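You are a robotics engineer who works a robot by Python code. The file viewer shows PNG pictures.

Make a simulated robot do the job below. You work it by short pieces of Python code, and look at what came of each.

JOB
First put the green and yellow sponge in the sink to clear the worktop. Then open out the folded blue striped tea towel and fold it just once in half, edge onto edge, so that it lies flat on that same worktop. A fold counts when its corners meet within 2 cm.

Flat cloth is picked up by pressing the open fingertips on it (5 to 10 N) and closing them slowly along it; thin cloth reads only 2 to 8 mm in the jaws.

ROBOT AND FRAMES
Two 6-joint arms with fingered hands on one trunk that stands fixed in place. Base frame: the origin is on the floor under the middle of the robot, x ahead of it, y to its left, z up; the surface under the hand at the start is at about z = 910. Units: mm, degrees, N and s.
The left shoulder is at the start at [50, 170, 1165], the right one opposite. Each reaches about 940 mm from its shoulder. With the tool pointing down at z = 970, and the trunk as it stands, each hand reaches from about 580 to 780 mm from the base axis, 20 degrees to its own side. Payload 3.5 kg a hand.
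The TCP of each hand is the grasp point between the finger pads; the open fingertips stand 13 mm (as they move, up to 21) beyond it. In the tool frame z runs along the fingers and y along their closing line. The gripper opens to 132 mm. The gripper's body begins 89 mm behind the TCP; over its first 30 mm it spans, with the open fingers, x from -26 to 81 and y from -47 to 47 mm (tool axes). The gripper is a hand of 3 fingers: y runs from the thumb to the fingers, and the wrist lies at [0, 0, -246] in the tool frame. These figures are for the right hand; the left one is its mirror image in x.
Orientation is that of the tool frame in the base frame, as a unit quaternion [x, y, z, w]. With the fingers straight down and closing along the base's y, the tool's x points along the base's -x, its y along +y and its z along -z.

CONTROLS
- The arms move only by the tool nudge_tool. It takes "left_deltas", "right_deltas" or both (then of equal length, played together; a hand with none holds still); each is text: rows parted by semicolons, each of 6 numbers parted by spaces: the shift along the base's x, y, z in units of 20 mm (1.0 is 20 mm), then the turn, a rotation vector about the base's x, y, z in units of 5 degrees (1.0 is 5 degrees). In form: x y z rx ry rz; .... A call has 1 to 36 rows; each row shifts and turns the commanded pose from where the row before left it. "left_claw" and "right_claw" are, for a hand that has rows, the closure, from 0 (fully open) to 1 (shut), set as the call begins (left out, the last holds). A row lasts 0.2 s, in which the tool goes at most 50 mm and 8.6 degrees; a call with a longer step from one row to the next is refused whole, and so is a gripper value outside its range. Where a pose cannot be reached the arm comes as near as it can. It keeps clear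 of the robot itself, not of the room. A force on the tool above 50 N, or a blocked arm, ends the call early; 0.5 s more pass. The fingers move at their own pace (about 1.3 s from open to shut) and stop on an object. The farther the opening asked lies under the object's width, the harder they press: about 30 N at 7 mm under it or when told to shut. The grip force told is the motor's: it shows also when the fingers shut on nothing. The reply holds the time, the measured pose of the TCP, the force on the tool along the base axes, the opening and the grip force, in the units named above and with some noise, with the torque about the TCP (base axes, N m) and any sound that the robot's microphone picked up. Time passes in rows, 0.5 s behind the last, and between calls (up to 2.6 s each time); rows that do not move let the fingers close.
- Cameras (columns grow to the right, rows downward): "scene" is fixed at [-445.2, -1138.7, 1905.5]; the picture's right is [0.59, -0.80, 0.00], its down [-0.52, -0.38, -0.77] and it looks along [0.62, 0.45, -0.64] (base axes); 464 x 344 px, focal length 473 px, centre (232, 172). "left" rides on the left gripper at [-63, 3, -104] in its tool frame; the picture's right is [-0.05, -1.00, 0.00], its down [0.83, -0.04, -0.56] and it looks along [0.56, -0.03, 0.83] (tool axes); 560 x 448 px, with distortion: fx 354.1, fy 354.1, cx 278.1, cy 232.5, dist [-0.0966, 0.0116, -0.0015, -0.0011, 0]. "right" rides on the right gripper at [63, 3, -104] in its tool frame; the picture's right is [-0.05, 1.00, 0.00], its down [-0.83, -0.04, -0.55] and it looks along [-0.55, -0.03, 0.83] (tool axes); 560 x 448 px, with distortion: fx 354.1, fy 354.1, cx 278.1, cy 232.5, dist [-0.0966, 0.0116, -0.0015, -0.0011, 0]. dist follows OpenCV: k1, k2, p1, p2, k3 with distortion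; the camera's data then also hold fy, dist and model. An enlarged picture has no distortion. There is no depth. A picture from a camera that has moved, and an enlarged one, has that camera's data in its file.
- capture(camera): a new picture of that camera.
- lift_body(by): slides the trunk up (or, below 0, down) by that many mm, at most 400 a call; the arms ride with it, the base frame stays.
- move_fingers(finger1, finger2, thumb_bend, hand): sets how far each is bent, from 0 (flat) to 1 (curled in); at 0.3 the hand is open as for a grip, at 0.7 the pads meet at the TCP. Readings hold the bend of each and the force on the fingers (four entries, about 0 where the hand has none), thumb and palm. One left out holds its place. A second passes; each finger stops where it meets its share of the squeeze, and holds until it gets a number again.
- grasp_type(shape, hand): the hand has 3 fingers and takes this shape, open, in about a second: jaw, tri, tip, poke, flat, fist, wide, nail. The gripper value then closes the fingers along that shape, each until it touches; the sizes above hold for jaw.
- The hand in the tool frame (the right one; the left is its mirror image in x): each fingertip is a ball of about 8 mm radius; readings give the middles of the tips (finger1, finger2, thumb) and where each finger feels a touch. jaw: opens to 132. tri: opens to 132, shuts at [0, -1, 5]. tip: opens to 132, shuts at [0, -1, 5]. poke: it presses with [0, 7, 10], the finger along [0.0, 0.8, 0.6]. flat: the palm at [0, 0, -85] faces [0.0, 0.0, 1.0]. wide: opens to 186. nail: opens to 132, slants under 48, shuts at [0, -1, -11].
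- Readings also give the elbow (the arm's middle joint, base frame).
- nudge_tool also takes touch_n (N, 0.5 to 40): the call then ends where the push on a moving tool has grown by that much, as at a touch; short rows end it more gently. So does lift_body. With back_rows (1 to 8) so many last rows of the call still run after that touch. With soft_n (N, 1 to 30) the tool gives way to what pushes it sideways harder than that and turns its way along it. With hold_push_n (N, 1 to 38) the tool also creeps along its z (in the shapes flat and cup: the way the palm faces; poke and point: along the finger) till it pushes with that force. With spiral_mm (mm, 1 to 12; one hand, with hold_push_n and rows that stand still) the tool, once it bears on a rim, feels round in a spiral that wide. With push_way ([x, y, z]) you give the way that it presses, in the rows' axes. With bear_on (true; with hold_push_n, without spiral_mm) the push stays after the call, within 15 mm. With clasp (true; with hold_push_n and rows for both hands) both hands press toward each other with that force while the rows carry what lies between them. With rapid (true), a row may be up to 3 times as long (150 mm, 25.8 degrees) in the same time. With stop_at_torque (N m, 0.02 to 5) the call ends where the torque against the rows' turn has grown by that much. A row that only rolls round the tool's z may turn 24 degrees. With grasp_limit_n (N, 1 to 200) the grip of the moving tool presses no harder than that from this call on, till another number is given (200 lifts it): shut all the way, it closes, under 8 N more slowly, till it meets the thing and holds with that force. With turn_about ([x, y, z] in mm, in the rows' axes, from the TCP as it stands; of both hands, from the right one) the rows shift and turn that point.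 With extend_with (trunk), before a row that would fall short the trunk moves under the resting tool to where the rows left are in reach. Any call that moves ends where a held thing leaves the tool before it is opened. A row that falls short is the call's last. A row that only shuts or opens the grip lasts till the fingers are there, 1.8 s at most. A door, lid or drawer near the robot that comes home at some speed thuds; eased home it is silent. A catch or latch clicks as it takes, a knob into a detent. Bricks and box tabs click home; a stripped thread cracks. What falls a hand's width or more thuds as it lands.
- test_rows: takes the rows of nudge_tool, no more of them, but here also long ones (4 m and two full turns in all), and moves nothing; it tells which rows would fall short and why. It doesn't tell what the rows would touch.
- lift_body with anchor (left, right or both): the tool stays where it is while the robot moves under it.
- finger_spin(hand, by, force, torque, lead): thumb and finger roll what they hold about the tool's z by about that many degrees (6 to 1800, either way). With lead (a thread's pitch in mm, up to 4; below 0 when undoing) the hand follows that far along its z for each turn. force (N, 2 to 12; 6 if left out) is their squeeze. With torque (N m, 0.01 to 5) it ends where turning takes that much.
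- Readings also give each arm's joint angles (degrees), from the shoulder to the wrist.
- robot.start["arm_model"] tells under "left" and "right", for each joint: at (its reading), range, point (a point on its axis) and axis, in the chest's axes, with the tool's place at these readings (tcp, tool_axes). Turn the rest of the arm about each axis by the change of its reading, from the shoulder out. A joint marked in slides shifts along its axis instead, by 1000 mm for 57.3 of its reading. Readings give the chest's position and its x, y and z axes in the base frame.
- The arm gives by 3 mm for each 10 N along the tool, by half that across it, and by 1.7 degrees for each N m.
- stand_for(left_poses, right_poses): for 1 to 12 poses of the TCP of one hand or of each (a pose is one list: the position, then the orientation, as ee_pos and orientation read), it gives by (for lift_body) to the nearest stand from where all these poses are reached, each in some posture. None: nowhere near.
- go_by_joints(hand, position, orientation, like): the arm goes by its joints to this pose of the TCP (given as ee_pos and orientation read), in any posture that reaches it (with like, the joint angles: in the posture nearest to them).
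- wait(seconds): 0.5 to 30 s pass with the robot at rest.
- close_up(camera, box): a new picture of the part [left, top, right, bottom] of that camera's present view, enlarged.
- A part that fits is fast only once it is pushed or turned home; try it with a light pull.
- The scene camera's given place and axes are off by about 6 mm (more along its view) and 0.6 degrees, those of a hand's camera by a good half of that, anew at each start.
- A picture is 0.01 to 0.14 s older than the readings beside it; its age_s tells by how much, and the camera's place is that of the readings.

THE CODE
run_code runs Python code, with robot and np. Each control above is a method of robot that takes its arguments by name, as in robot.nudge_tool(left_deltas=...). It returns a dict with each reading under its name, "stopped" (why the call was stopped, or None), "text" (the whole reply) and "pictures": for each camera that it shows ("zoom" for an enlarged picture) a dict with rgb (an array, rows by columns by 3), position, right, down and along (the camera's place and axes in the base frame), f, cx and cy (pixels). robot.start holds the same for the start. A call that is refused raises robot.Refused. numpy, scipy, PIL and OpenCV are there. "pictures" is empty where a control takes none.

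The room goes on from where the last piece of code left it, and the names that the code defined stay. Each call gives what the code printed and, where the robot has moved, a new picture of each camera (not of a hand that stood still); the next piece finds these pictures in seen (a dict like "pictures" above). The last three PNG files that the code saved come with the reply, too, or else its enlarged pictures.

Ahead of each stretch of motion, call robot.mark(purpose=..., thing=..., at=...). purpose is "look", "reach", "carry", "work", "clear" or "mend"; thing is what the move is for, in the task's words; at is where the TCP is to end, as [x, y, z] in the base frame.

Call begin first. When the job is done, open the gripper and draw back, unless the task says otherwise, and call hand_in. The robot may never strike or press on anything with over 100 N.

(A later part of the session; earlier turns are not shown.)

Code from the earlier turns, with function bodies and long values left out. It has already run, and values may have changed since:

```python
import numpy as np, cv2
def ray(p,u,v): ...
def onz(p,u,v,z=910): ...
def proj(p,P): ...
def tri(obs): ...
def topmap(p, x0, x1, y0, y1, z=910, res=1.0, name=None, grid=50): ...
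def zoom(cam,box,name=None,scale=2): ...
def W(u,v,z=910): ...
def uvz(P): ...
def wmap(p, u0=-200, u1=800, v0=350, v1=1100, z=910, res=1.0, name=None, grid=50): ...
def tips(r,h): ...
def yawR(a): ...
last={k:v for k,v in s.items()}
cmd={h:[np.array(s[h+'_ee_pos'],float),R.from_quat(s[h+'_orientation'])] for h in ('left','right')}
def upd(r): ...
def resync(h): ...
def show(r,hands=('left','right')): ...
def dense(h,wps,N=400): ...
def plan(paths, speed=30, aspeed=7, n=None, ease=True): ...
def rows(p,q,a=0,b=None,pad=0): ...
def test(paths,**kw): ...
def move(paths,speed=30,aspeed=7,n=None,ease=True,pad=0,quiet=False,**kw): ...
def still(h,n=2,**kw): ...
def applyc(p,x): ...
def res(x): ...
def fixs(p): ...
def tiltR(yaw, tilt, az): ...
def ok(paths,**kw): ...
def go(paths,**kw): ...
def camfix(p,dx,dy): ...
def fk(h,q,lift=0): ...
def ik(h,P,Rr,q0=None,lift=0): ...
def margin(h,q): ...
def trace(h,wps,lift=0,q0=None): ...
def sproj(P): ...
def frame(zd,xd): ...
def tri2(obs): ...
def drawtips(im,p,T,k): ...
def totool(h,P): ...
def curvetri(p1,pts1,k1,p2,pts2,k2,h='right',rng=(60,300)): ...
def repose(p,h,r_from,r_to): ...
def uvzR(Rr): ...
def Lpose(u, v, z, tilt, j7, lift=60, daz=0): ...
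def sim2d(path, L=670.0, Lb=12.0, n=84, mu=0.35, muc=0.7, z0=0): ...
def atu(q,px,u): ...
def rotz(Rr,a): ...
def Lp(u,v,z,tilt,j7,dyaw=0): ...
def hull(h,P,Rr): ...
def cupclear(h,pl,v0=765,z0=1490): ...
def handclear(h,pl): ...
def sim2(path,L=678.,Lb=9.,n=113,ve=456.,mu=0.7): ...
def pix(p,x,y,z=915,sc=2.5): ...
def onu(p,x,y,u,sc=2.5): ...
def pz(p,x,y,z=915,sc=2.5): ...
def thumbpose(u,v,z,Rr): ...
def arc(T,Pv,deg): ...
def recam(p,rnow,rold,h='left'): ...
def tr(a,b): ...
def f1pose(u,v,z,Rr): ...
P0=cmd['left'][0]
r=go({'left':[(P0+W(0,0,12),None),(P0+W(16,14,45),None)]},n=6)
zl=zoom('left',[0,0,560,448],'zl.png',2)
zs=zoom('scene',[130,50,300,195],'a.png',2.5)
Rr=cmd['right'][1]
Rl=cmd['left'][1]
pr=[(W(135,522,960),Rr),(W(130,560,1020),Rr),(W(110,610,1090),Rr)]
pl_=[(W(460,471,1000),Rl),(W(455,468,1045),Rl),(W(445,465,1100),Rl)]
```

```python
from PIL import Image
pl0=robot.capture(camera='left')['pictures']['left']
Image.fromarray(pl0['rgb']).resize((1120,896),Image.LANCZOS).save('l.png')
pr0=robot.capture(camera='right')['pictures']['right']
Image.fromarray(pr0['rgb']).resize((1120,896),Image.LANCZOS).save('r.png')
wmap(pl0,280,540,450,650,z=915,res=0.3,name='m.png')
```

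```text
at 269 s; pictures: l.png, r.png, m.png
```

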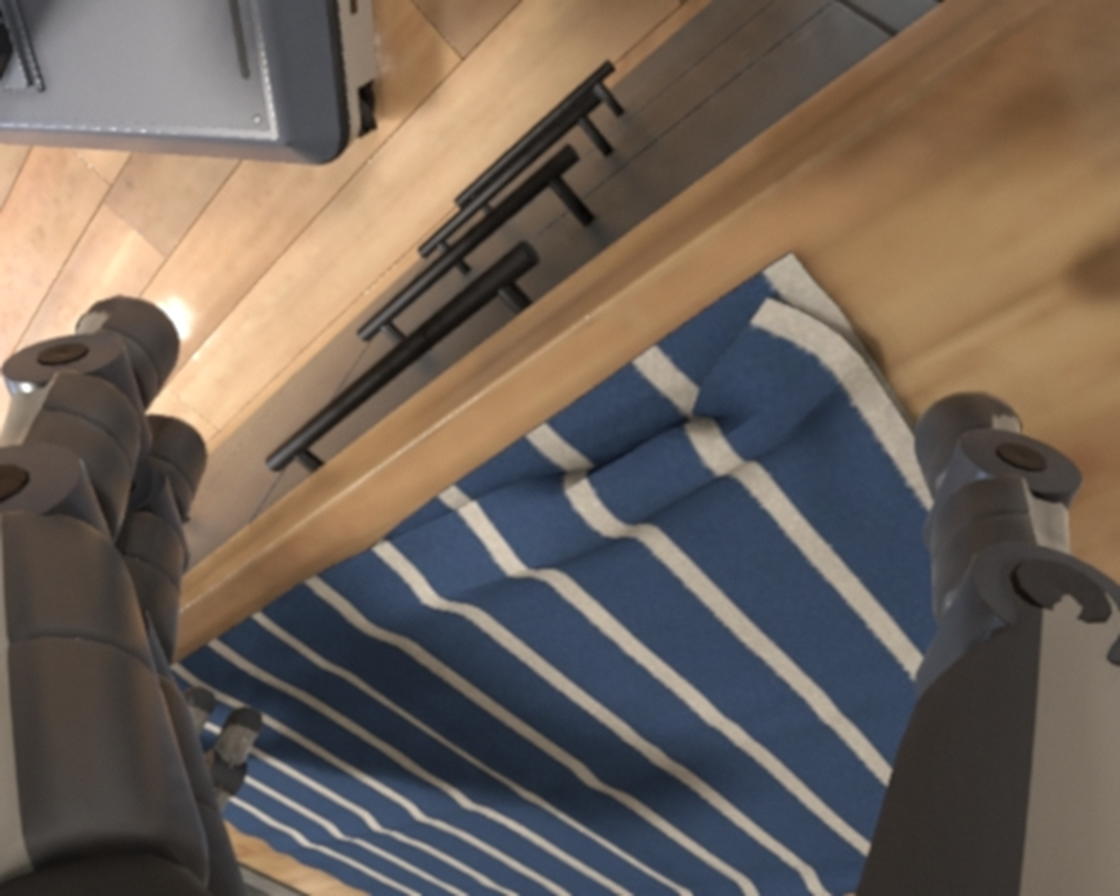

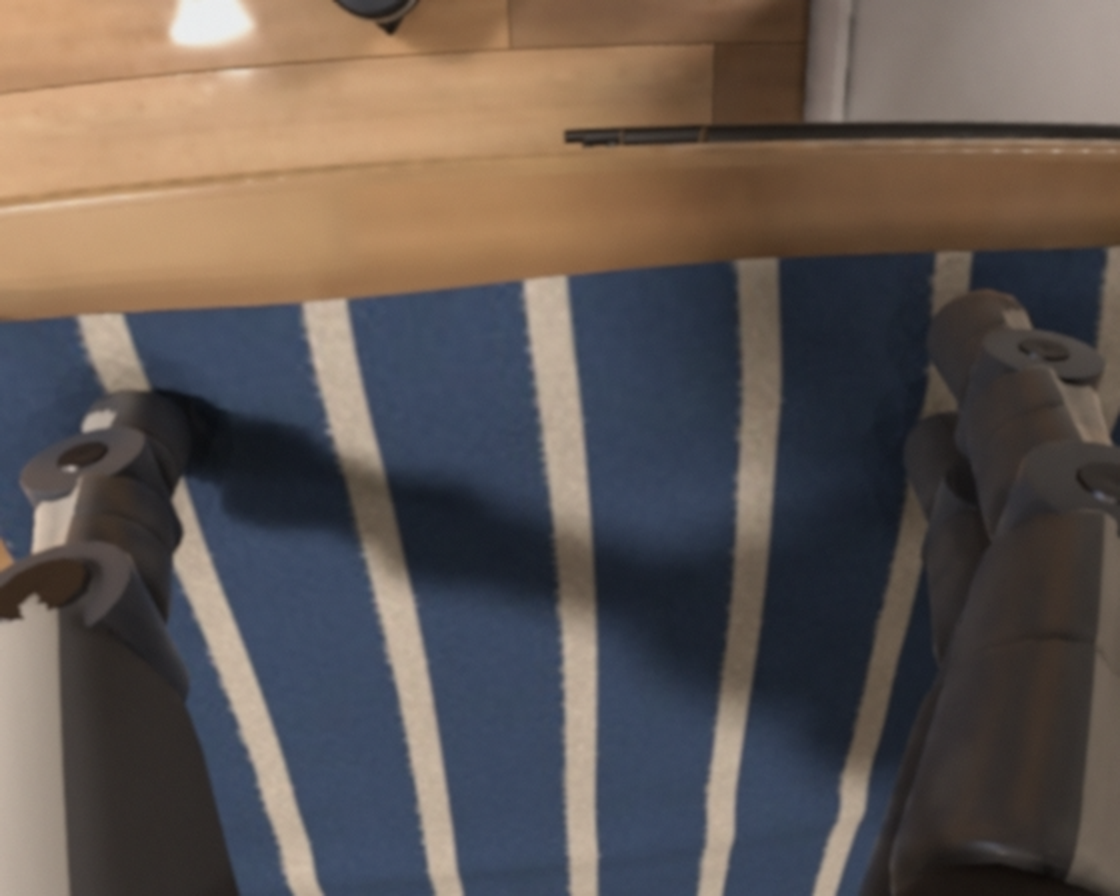

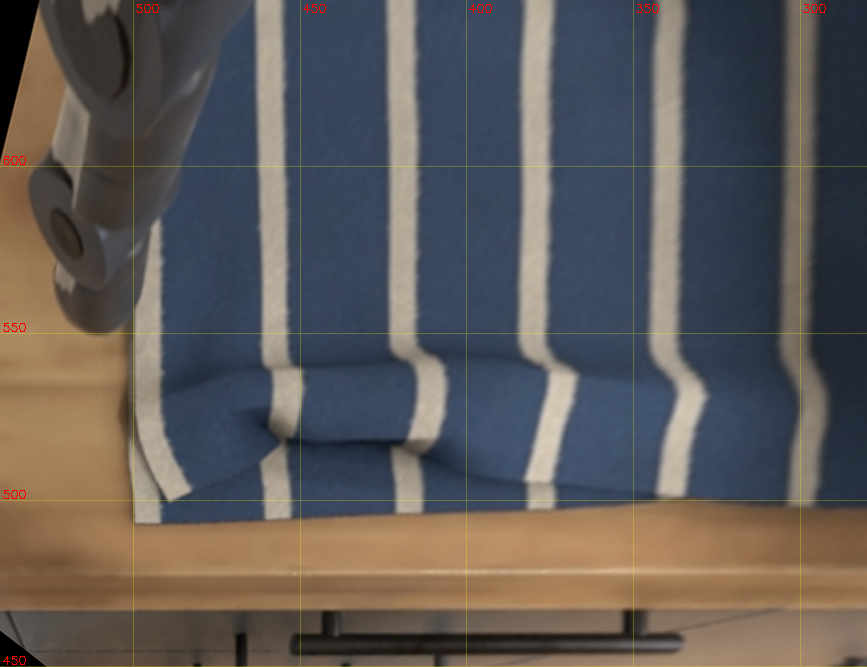

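```python
pr=[(W(135,521,958),Rr),(W(130,545,1020),Rr),(W(115,580,1090),Rr)]
pl_=[(W(460,471,1000),Rl),(W(455,468,1045),Rl),(W(445,465,1100),Rl)]
trace('right',pr,60)
robot.mark(purpose='clear',thing='blue striped tea towel',at=[float(x) for x in pr[-1][0]])
r=go({'left':pl_,'right':pr},speed=22)
zs=zoom('scene',[130,50,300,195],'a.png',2.5); wmap(fixs(zs),-80,560,420,900,z=915,res=0.6,name='m.png')
zc=zoom('scene',[172,160,202,184],'c.png',2.5)
```

```text
right [135. 521. 958.] tz [ 0.11 -0.14 -0.98] q [ 19.  87.   1.   9. -92. -65.] margin 7.3
right [ 130.  545. 1020.] tz [ 0.11 -0.14 -0.98] q [  21.   95.    3.    9. -100.  -66.] margin 13.2
right [ 115.  580. 1090.] tz [ 0.11 -0.14 -0.98] q [  24.  102.    5.    9. -108.  -68.] margin 7.3
t 271.0 stopped None
  left uvz [ 443.9  465.6 1099.1] F [-0.1, -1.0, 0.1] w 131.8 gf 0.0 J [-13.8, 100.4, 0.0, 13.4, 9.1, -105.9, -162.9] ff [0.0, 0.0, 0.1, 0.1, 0.0, 0.0]
  right uvz [ 114.6  582.1 1087.8] F [-0.1, -0.4, -0.2] w 131.2 gf 0.1 J [24.9, 102.4, 0.0, 4.6, 9.9, -107.3, -68.3] ff [0.1, 0.0, 0.0, 0.0, 0.0, 0.0]
at 271 s; pictures: scene, right, left, a.png, m.png, c.png
```

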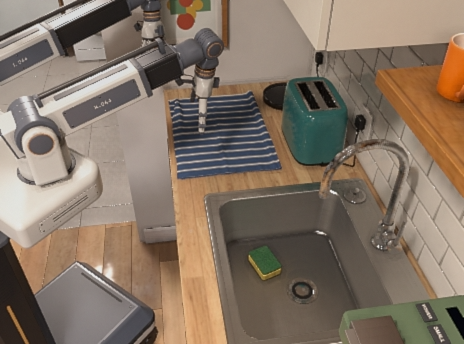

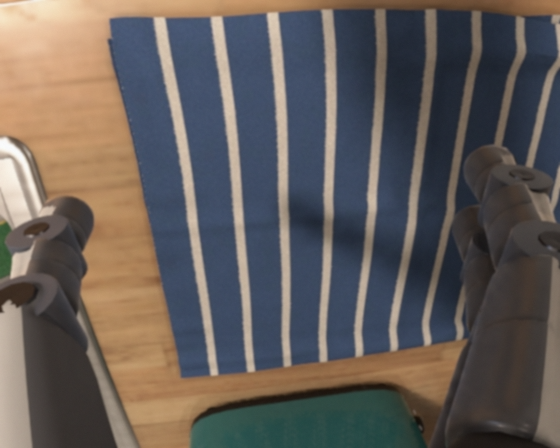

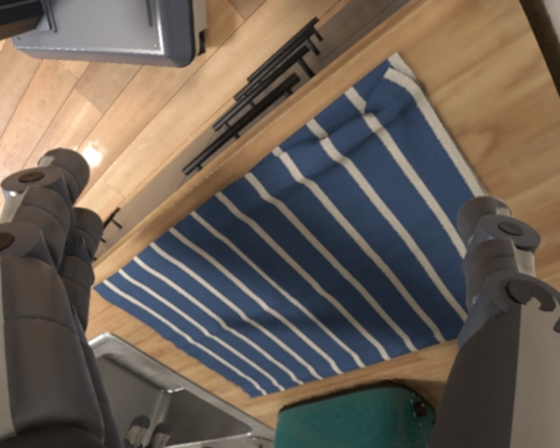

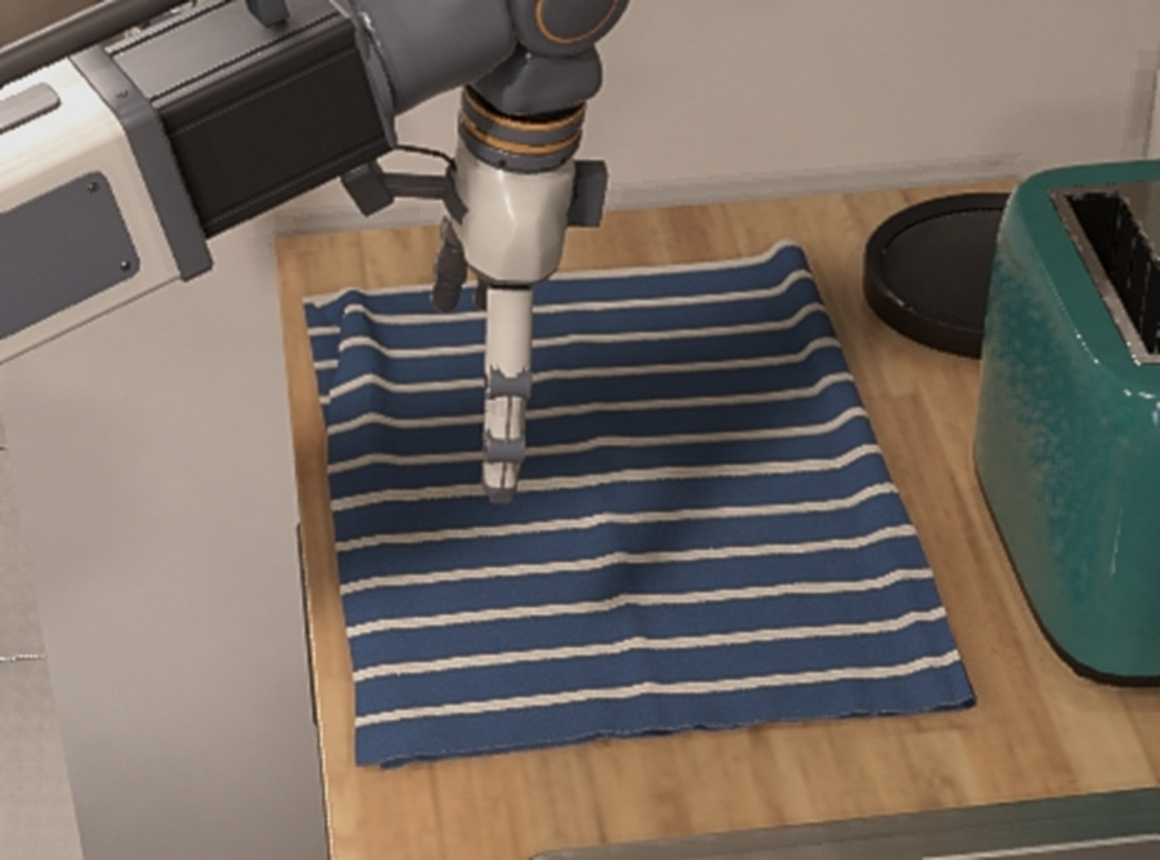

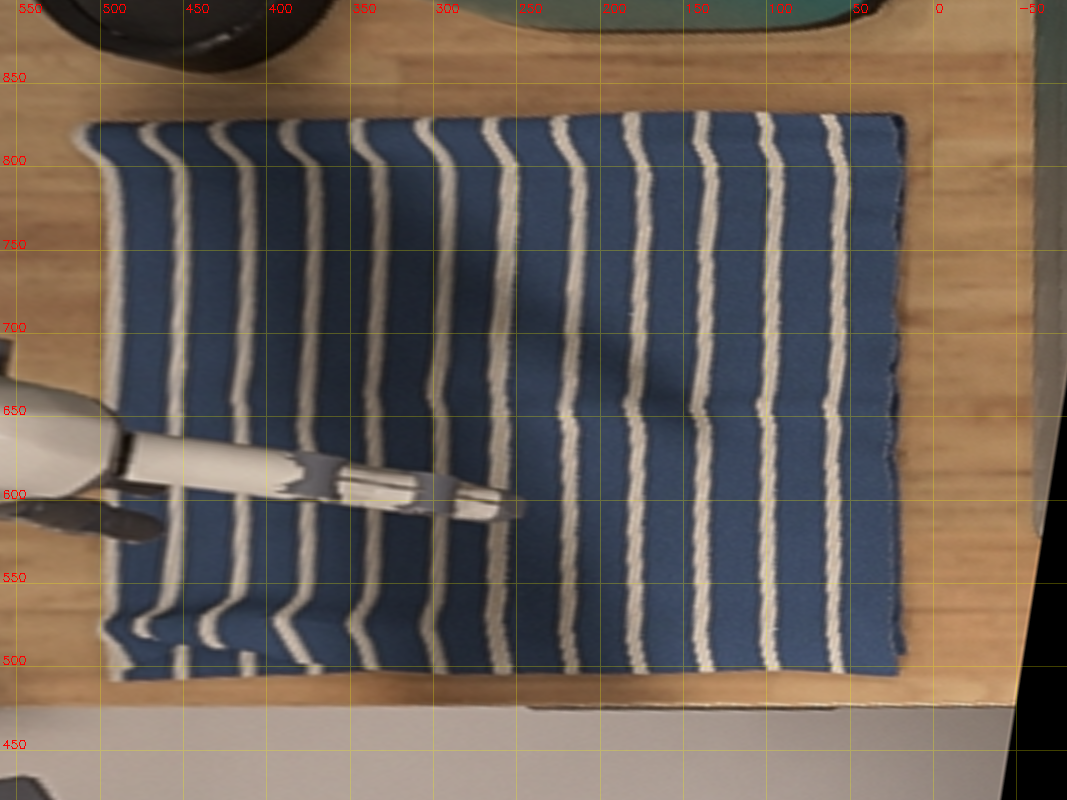

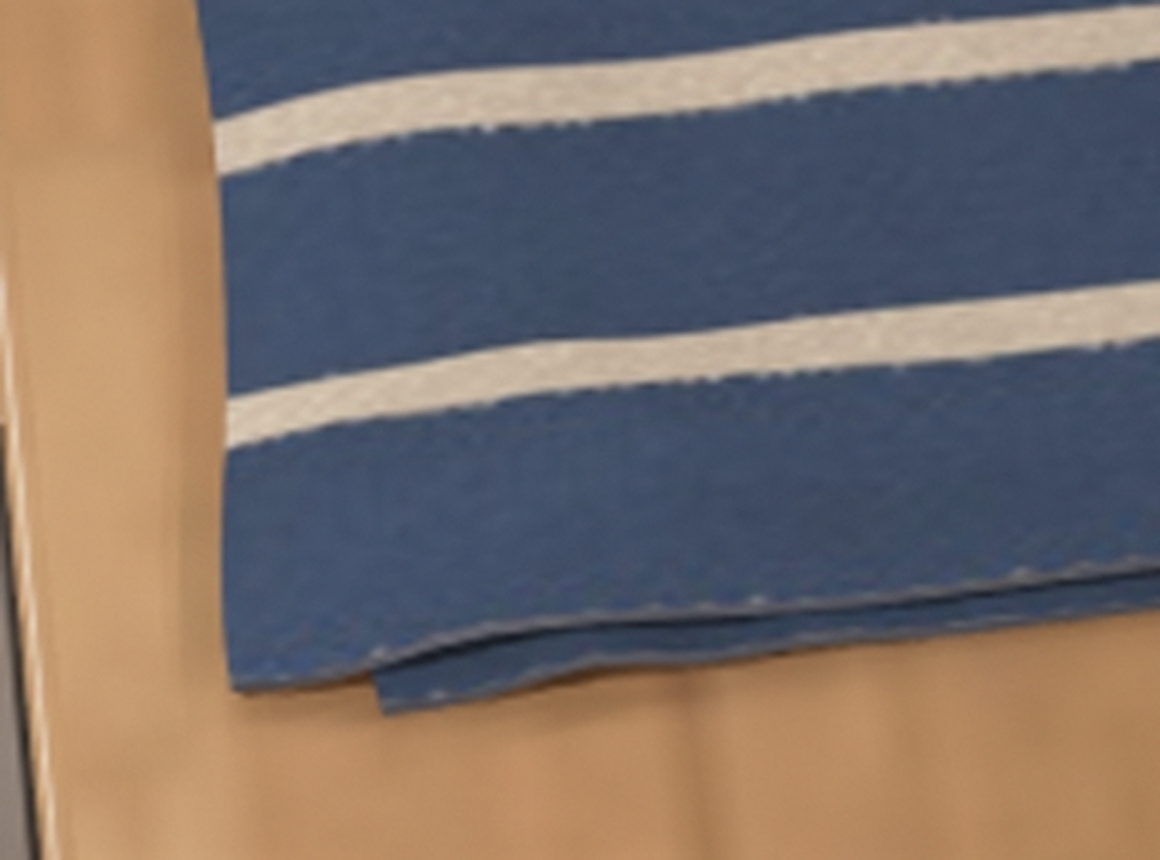

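```python
f=fixs(zc)
a=pz(f,232,690,915); b=pz(f,385,714,914); print('right scene',a,b,np.linalg.norm(np.array(a)-np.array(b)))
zr=zoom('right',[85,0,165,64],'r.png',2)
zl=zoom('left',[355,40,435,104],'l.png',2)
zs2=zoom('scene',[165,92,189,111],'c.png',2.5)
print(zr['rgb'].shape, zs2['rgb'].shape)
```

```text
right scene [ 20.05534592 495.15543598 915.        ] [ 15.92314751 508.1887845  914.        ] 13.709239121140595
(445, 560, 3) (344, 464, 3)
at 271 s; pictures: r.png, l.png, c.png
```

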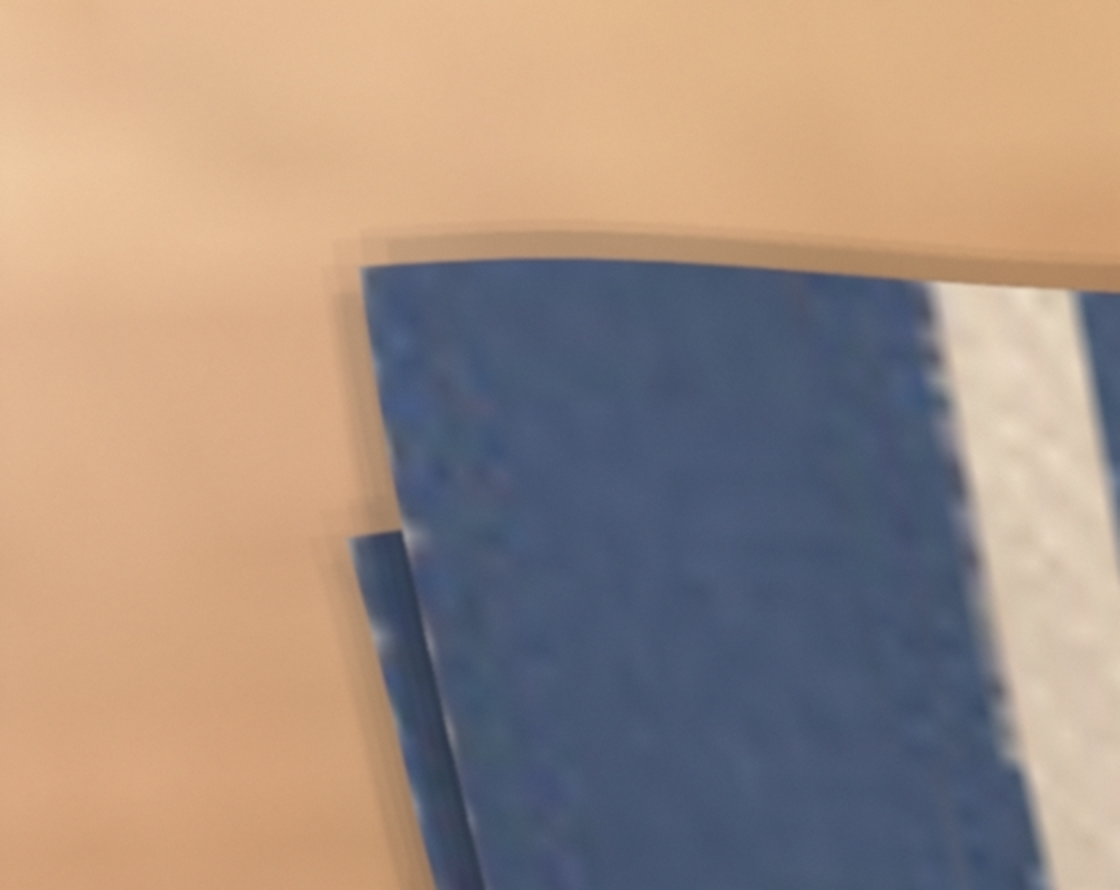

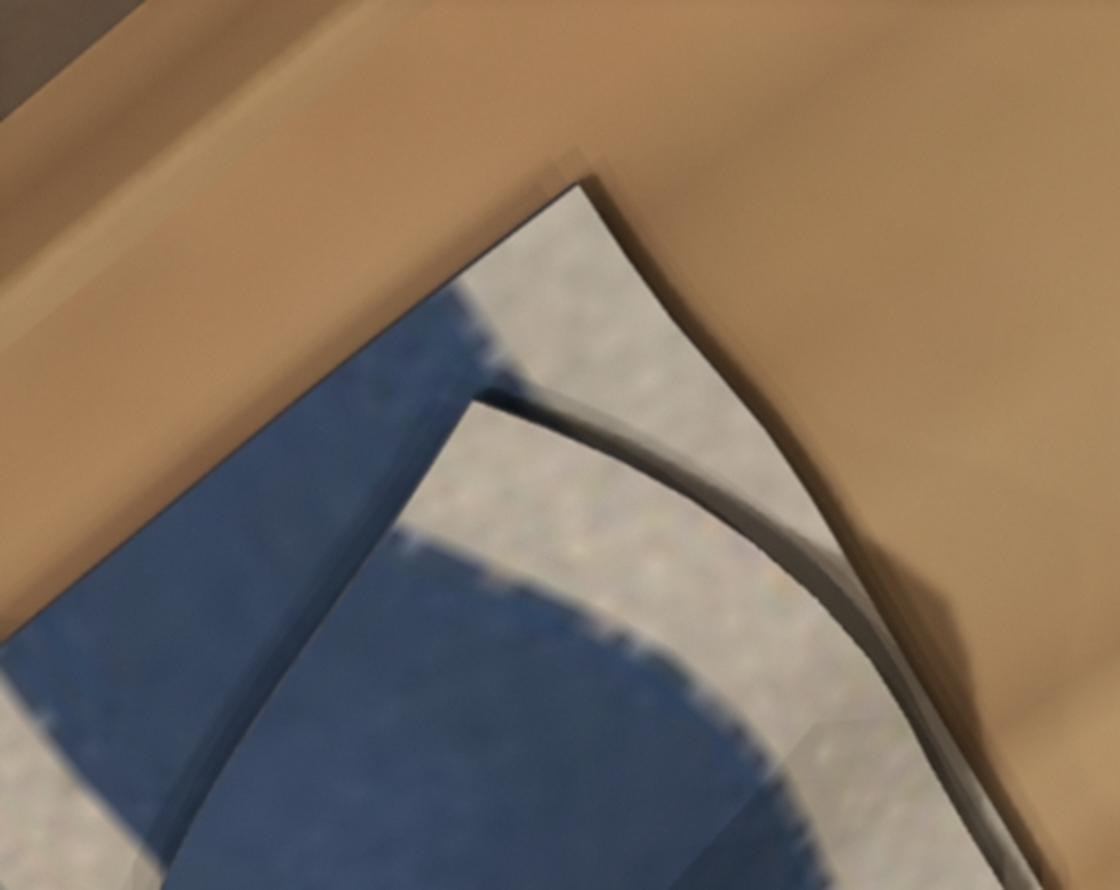

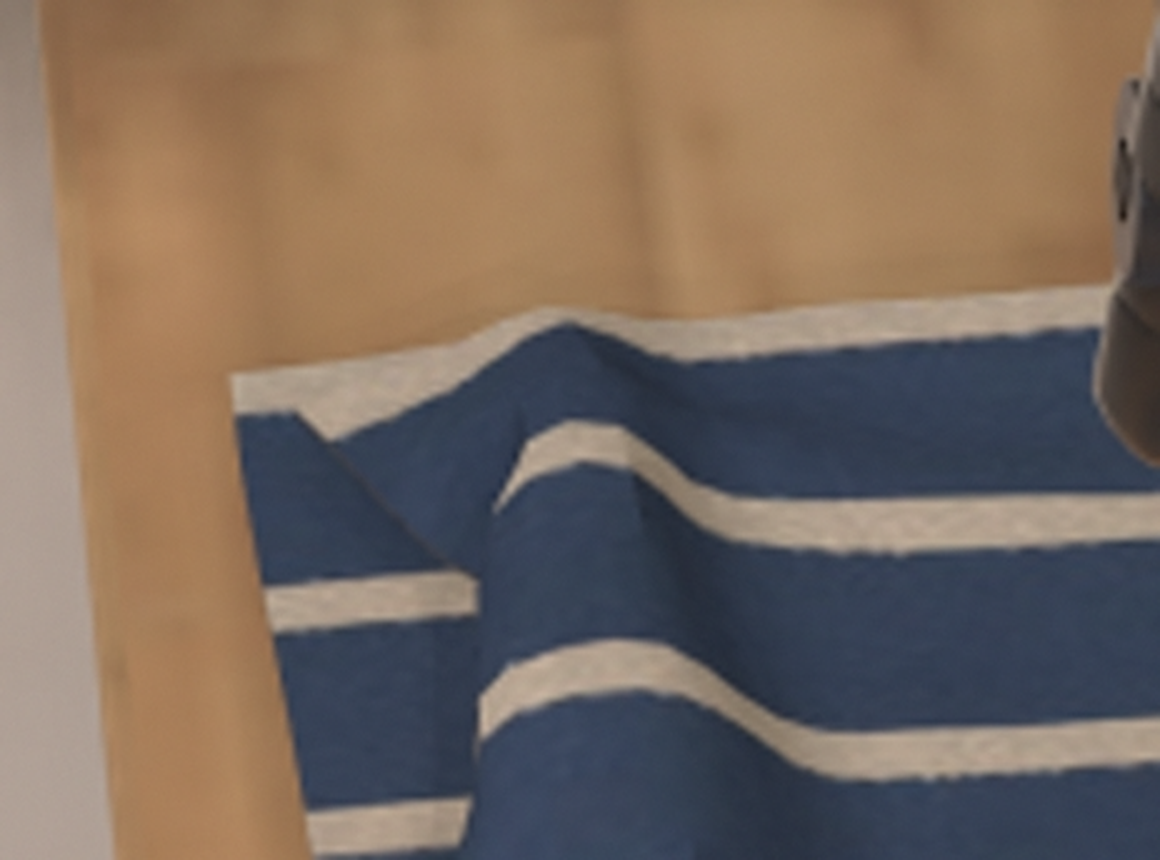

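```python
a=pz(zr,362,268,915,2); b=pz(zr,350,538,914,2); print('right (hand cam)',a.round(1),b.round(1),np.linalg.norm(a-b).round(1))
a=pz(zl,472,400,916.5,2); b=pz(zl,578,184,914,2); print('left (hand cam)',a.round(1),b.round(1),np.linalg.norm(a-b).round(1))
f2=fixs(zs2); a=pz(f2,295,410,916.5); b=pz(f2,231,375,914); print('left (scene)',a.round(1),b.round(1),np.linalg.norm(a-b).round(1))
s0=robot.start['pictures']['scene']['rgb']; s1=robot.capture(camera='scene')['pictures']['scene']['rgb']
Image.fromarray(np.hstack([s0,s1])).resize((1856,688),Image.LANCZOS).save('cmp.png')
```

```text
right (hand cam) [ 21.9 493.8 915. ] [ 17.6 506.7 914. ] 13.6
left (hand cam) [489.  499.4 916.5] [498.9 493.9 914. ] 11.6
left (scene) [482.8 498.1 916.5] [494.2 492.3 914. ] 13.1
at 271 s; pictures: cmp.png
```

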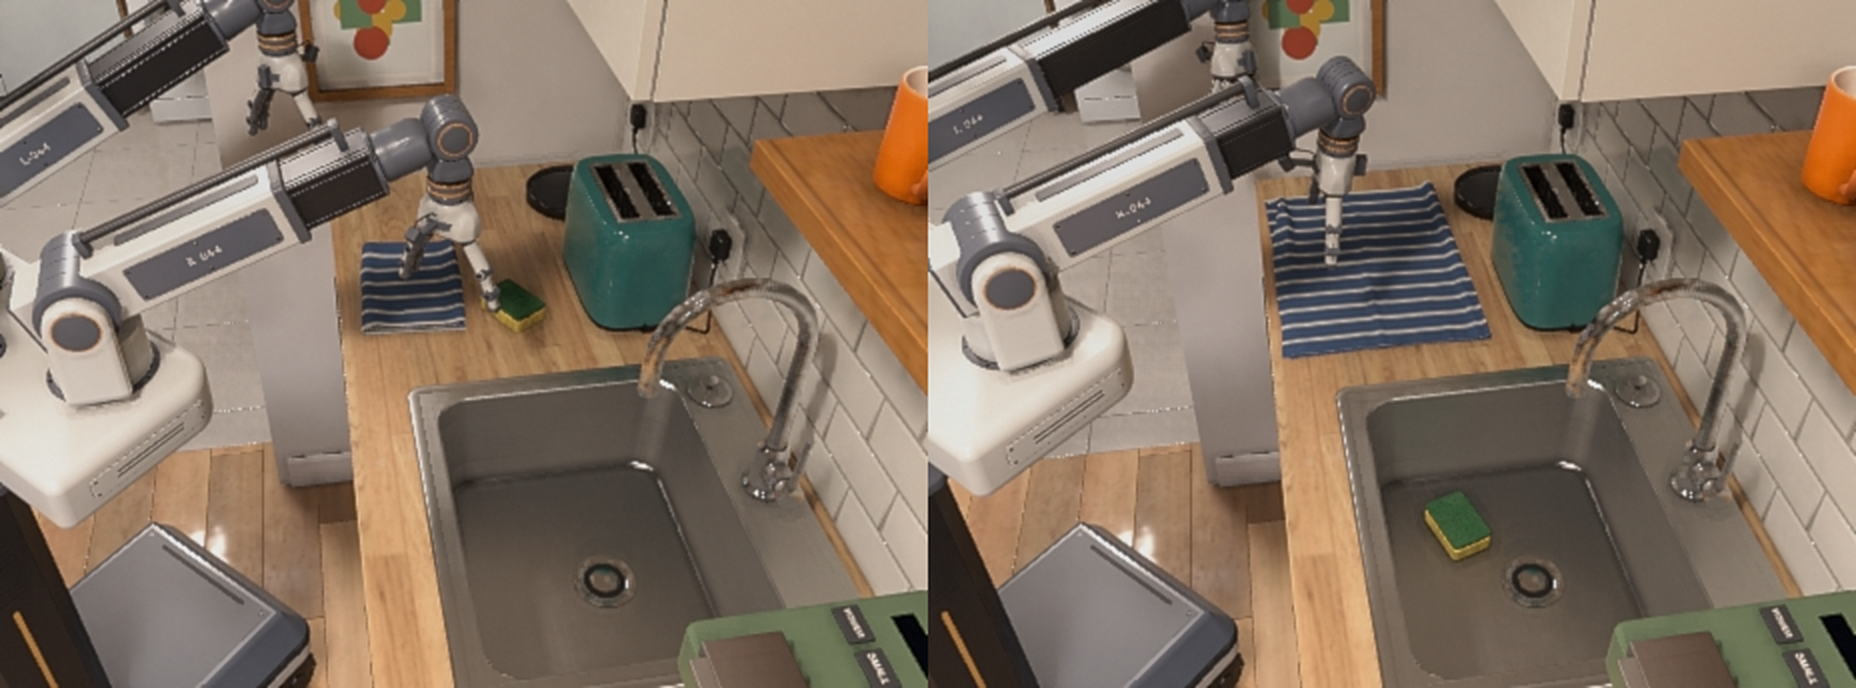

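```python
zs3=zoom('scene',[165,92,201,119],'c.png',2.5)
zl3=zoom('left',[265,35,445,179],'l.png',2)
f3=fixs(zs3)
wmap(zl3,320,520,480,580,z=916,res=0.2,name='m.png')
print(uvz(zl3['position']),uvz(f3['position']))
```

```text
[ 503.67216024  418.39508243 1194.4       ] [-1108.14156555   492.70953518  1896.10777843]
at 271 s; pictures: c.png, l.png, m.png
```

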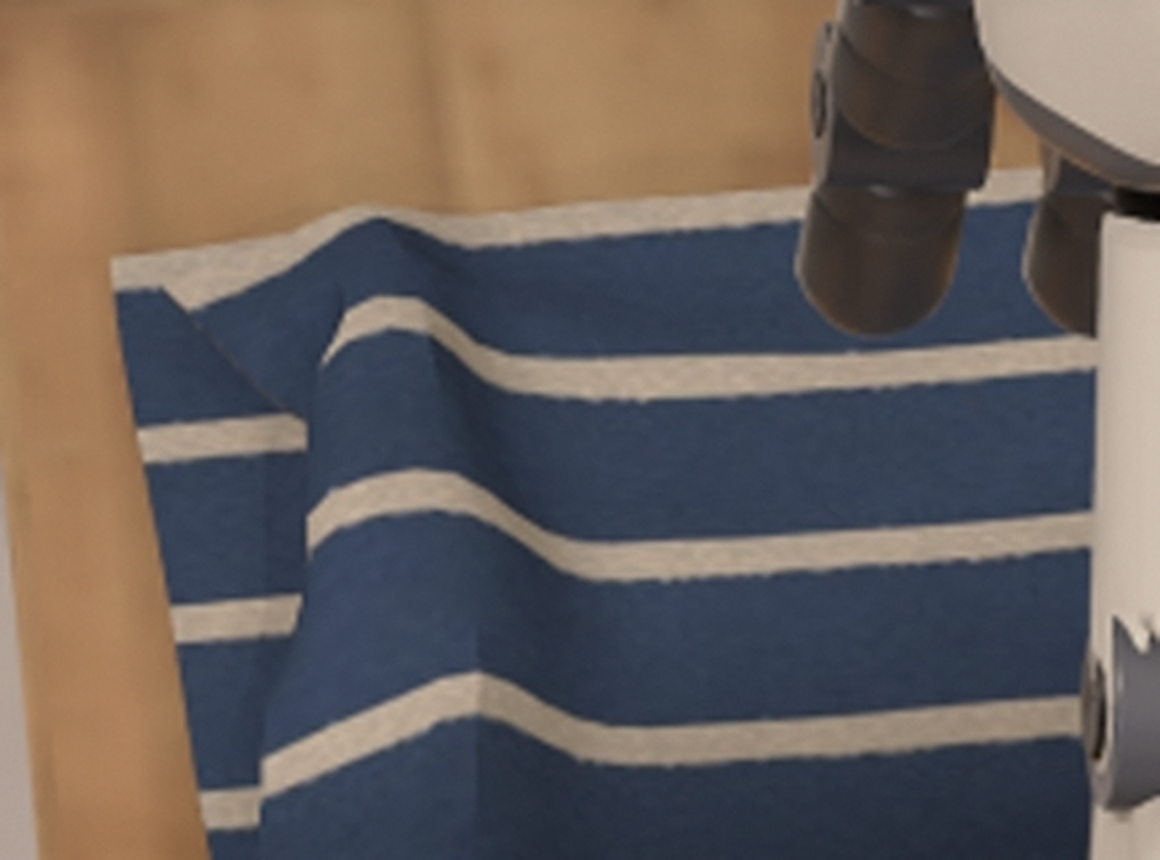

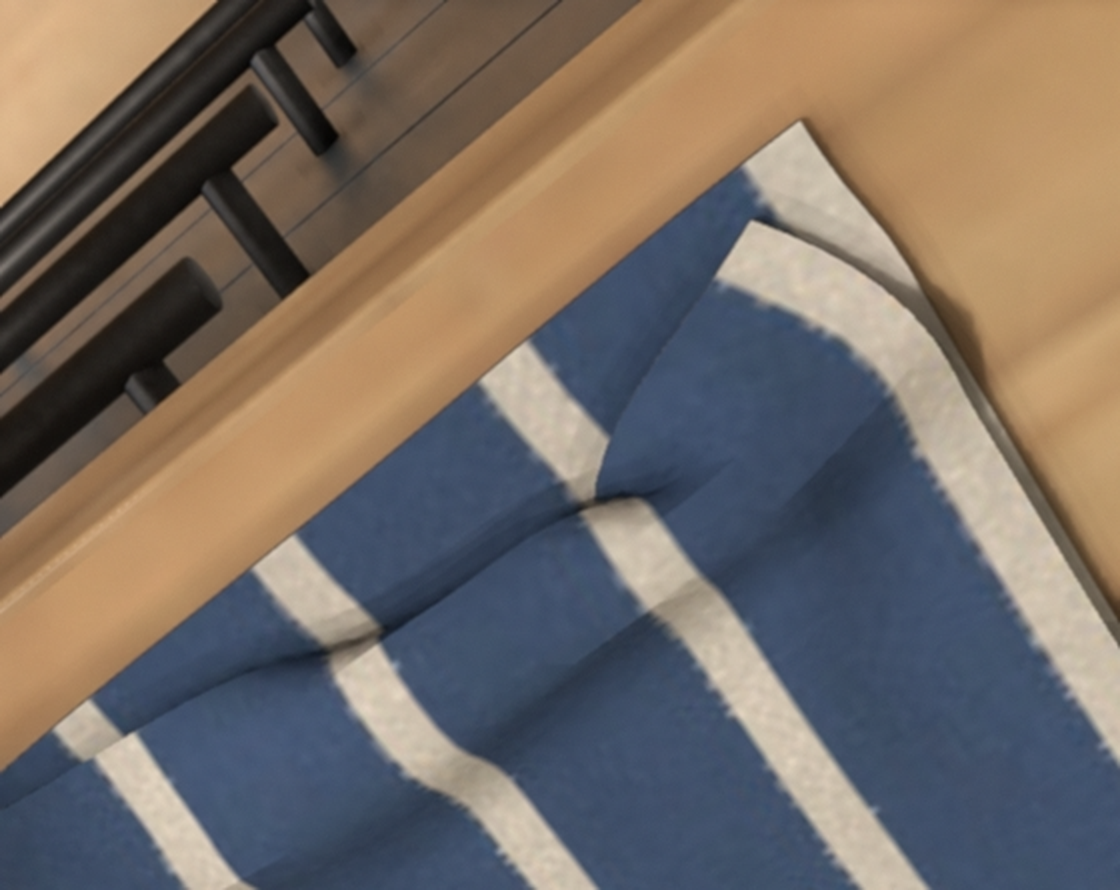

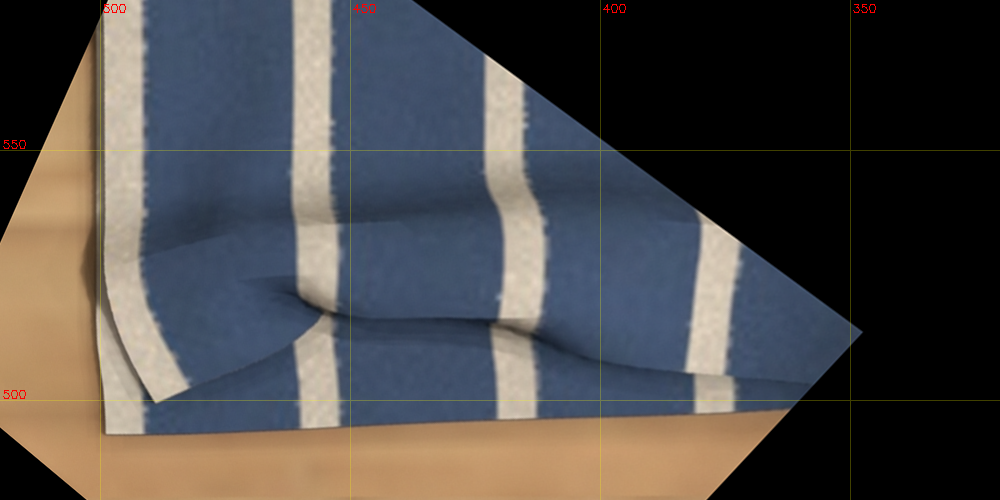

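```python
for name,flat,pts in [('s2',(700,375),[(330,352),(350,325),(390,311),(440,328),(480,365),(540,381)]),
                      ('s3',(720,555),[(310,532),(350,503),(420,490),(480,502),(540,545),(600,561)]),
                      ('s4',(760,740),[(265,780),(350,740),(420,705),(478,695),(540,720),(620,746)])]:
    u0=pz(f3,*flat,916)[0]
    print(name,round(u0,1),[tuple(np.round(onu(f3,x,y,u0+1)[1:],1)) for x,y in pts])
```

```text
s2 453.4 [(np.float64(517.2), np.float64(923.0)), (np.float64(519.8), np.float64(926.5)), (np.float64(524.7), np.float64(928.0)), (np.float64(530.5), np.float64(925.0)), (np.float64(534.9), np.float64(919.4)), (np.float64(541.9), np.float64(916.4))]
s3 413.5 [(np.float64(512.2), np.float64(923.4)), (np.float64(517.2), np.float64(927.0)), (np.float64(525.6), np.float64(927.9)), (np.float64(532.5), np.float64(925.6)), (np.float64(539.1), np.float64(918.9)), (np.float64(546.0), np.float64(916.0))]
s4 373.4 [(np.float64(503.9), np.float64(915.8)), (np.float64(514.1), np.float64(920.3)), (np.float64(522.5), np.float64(924.2)), (np.float64(529.3), np.float64(924.9)), (np.float64(536.2), np.float64(920.7)), (np.float64(545.2), np.float64(916.2))]
at 271 s; pictures: none, as the robot has not moved
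```

Request:
hand_in()

```text
Handed in.
```

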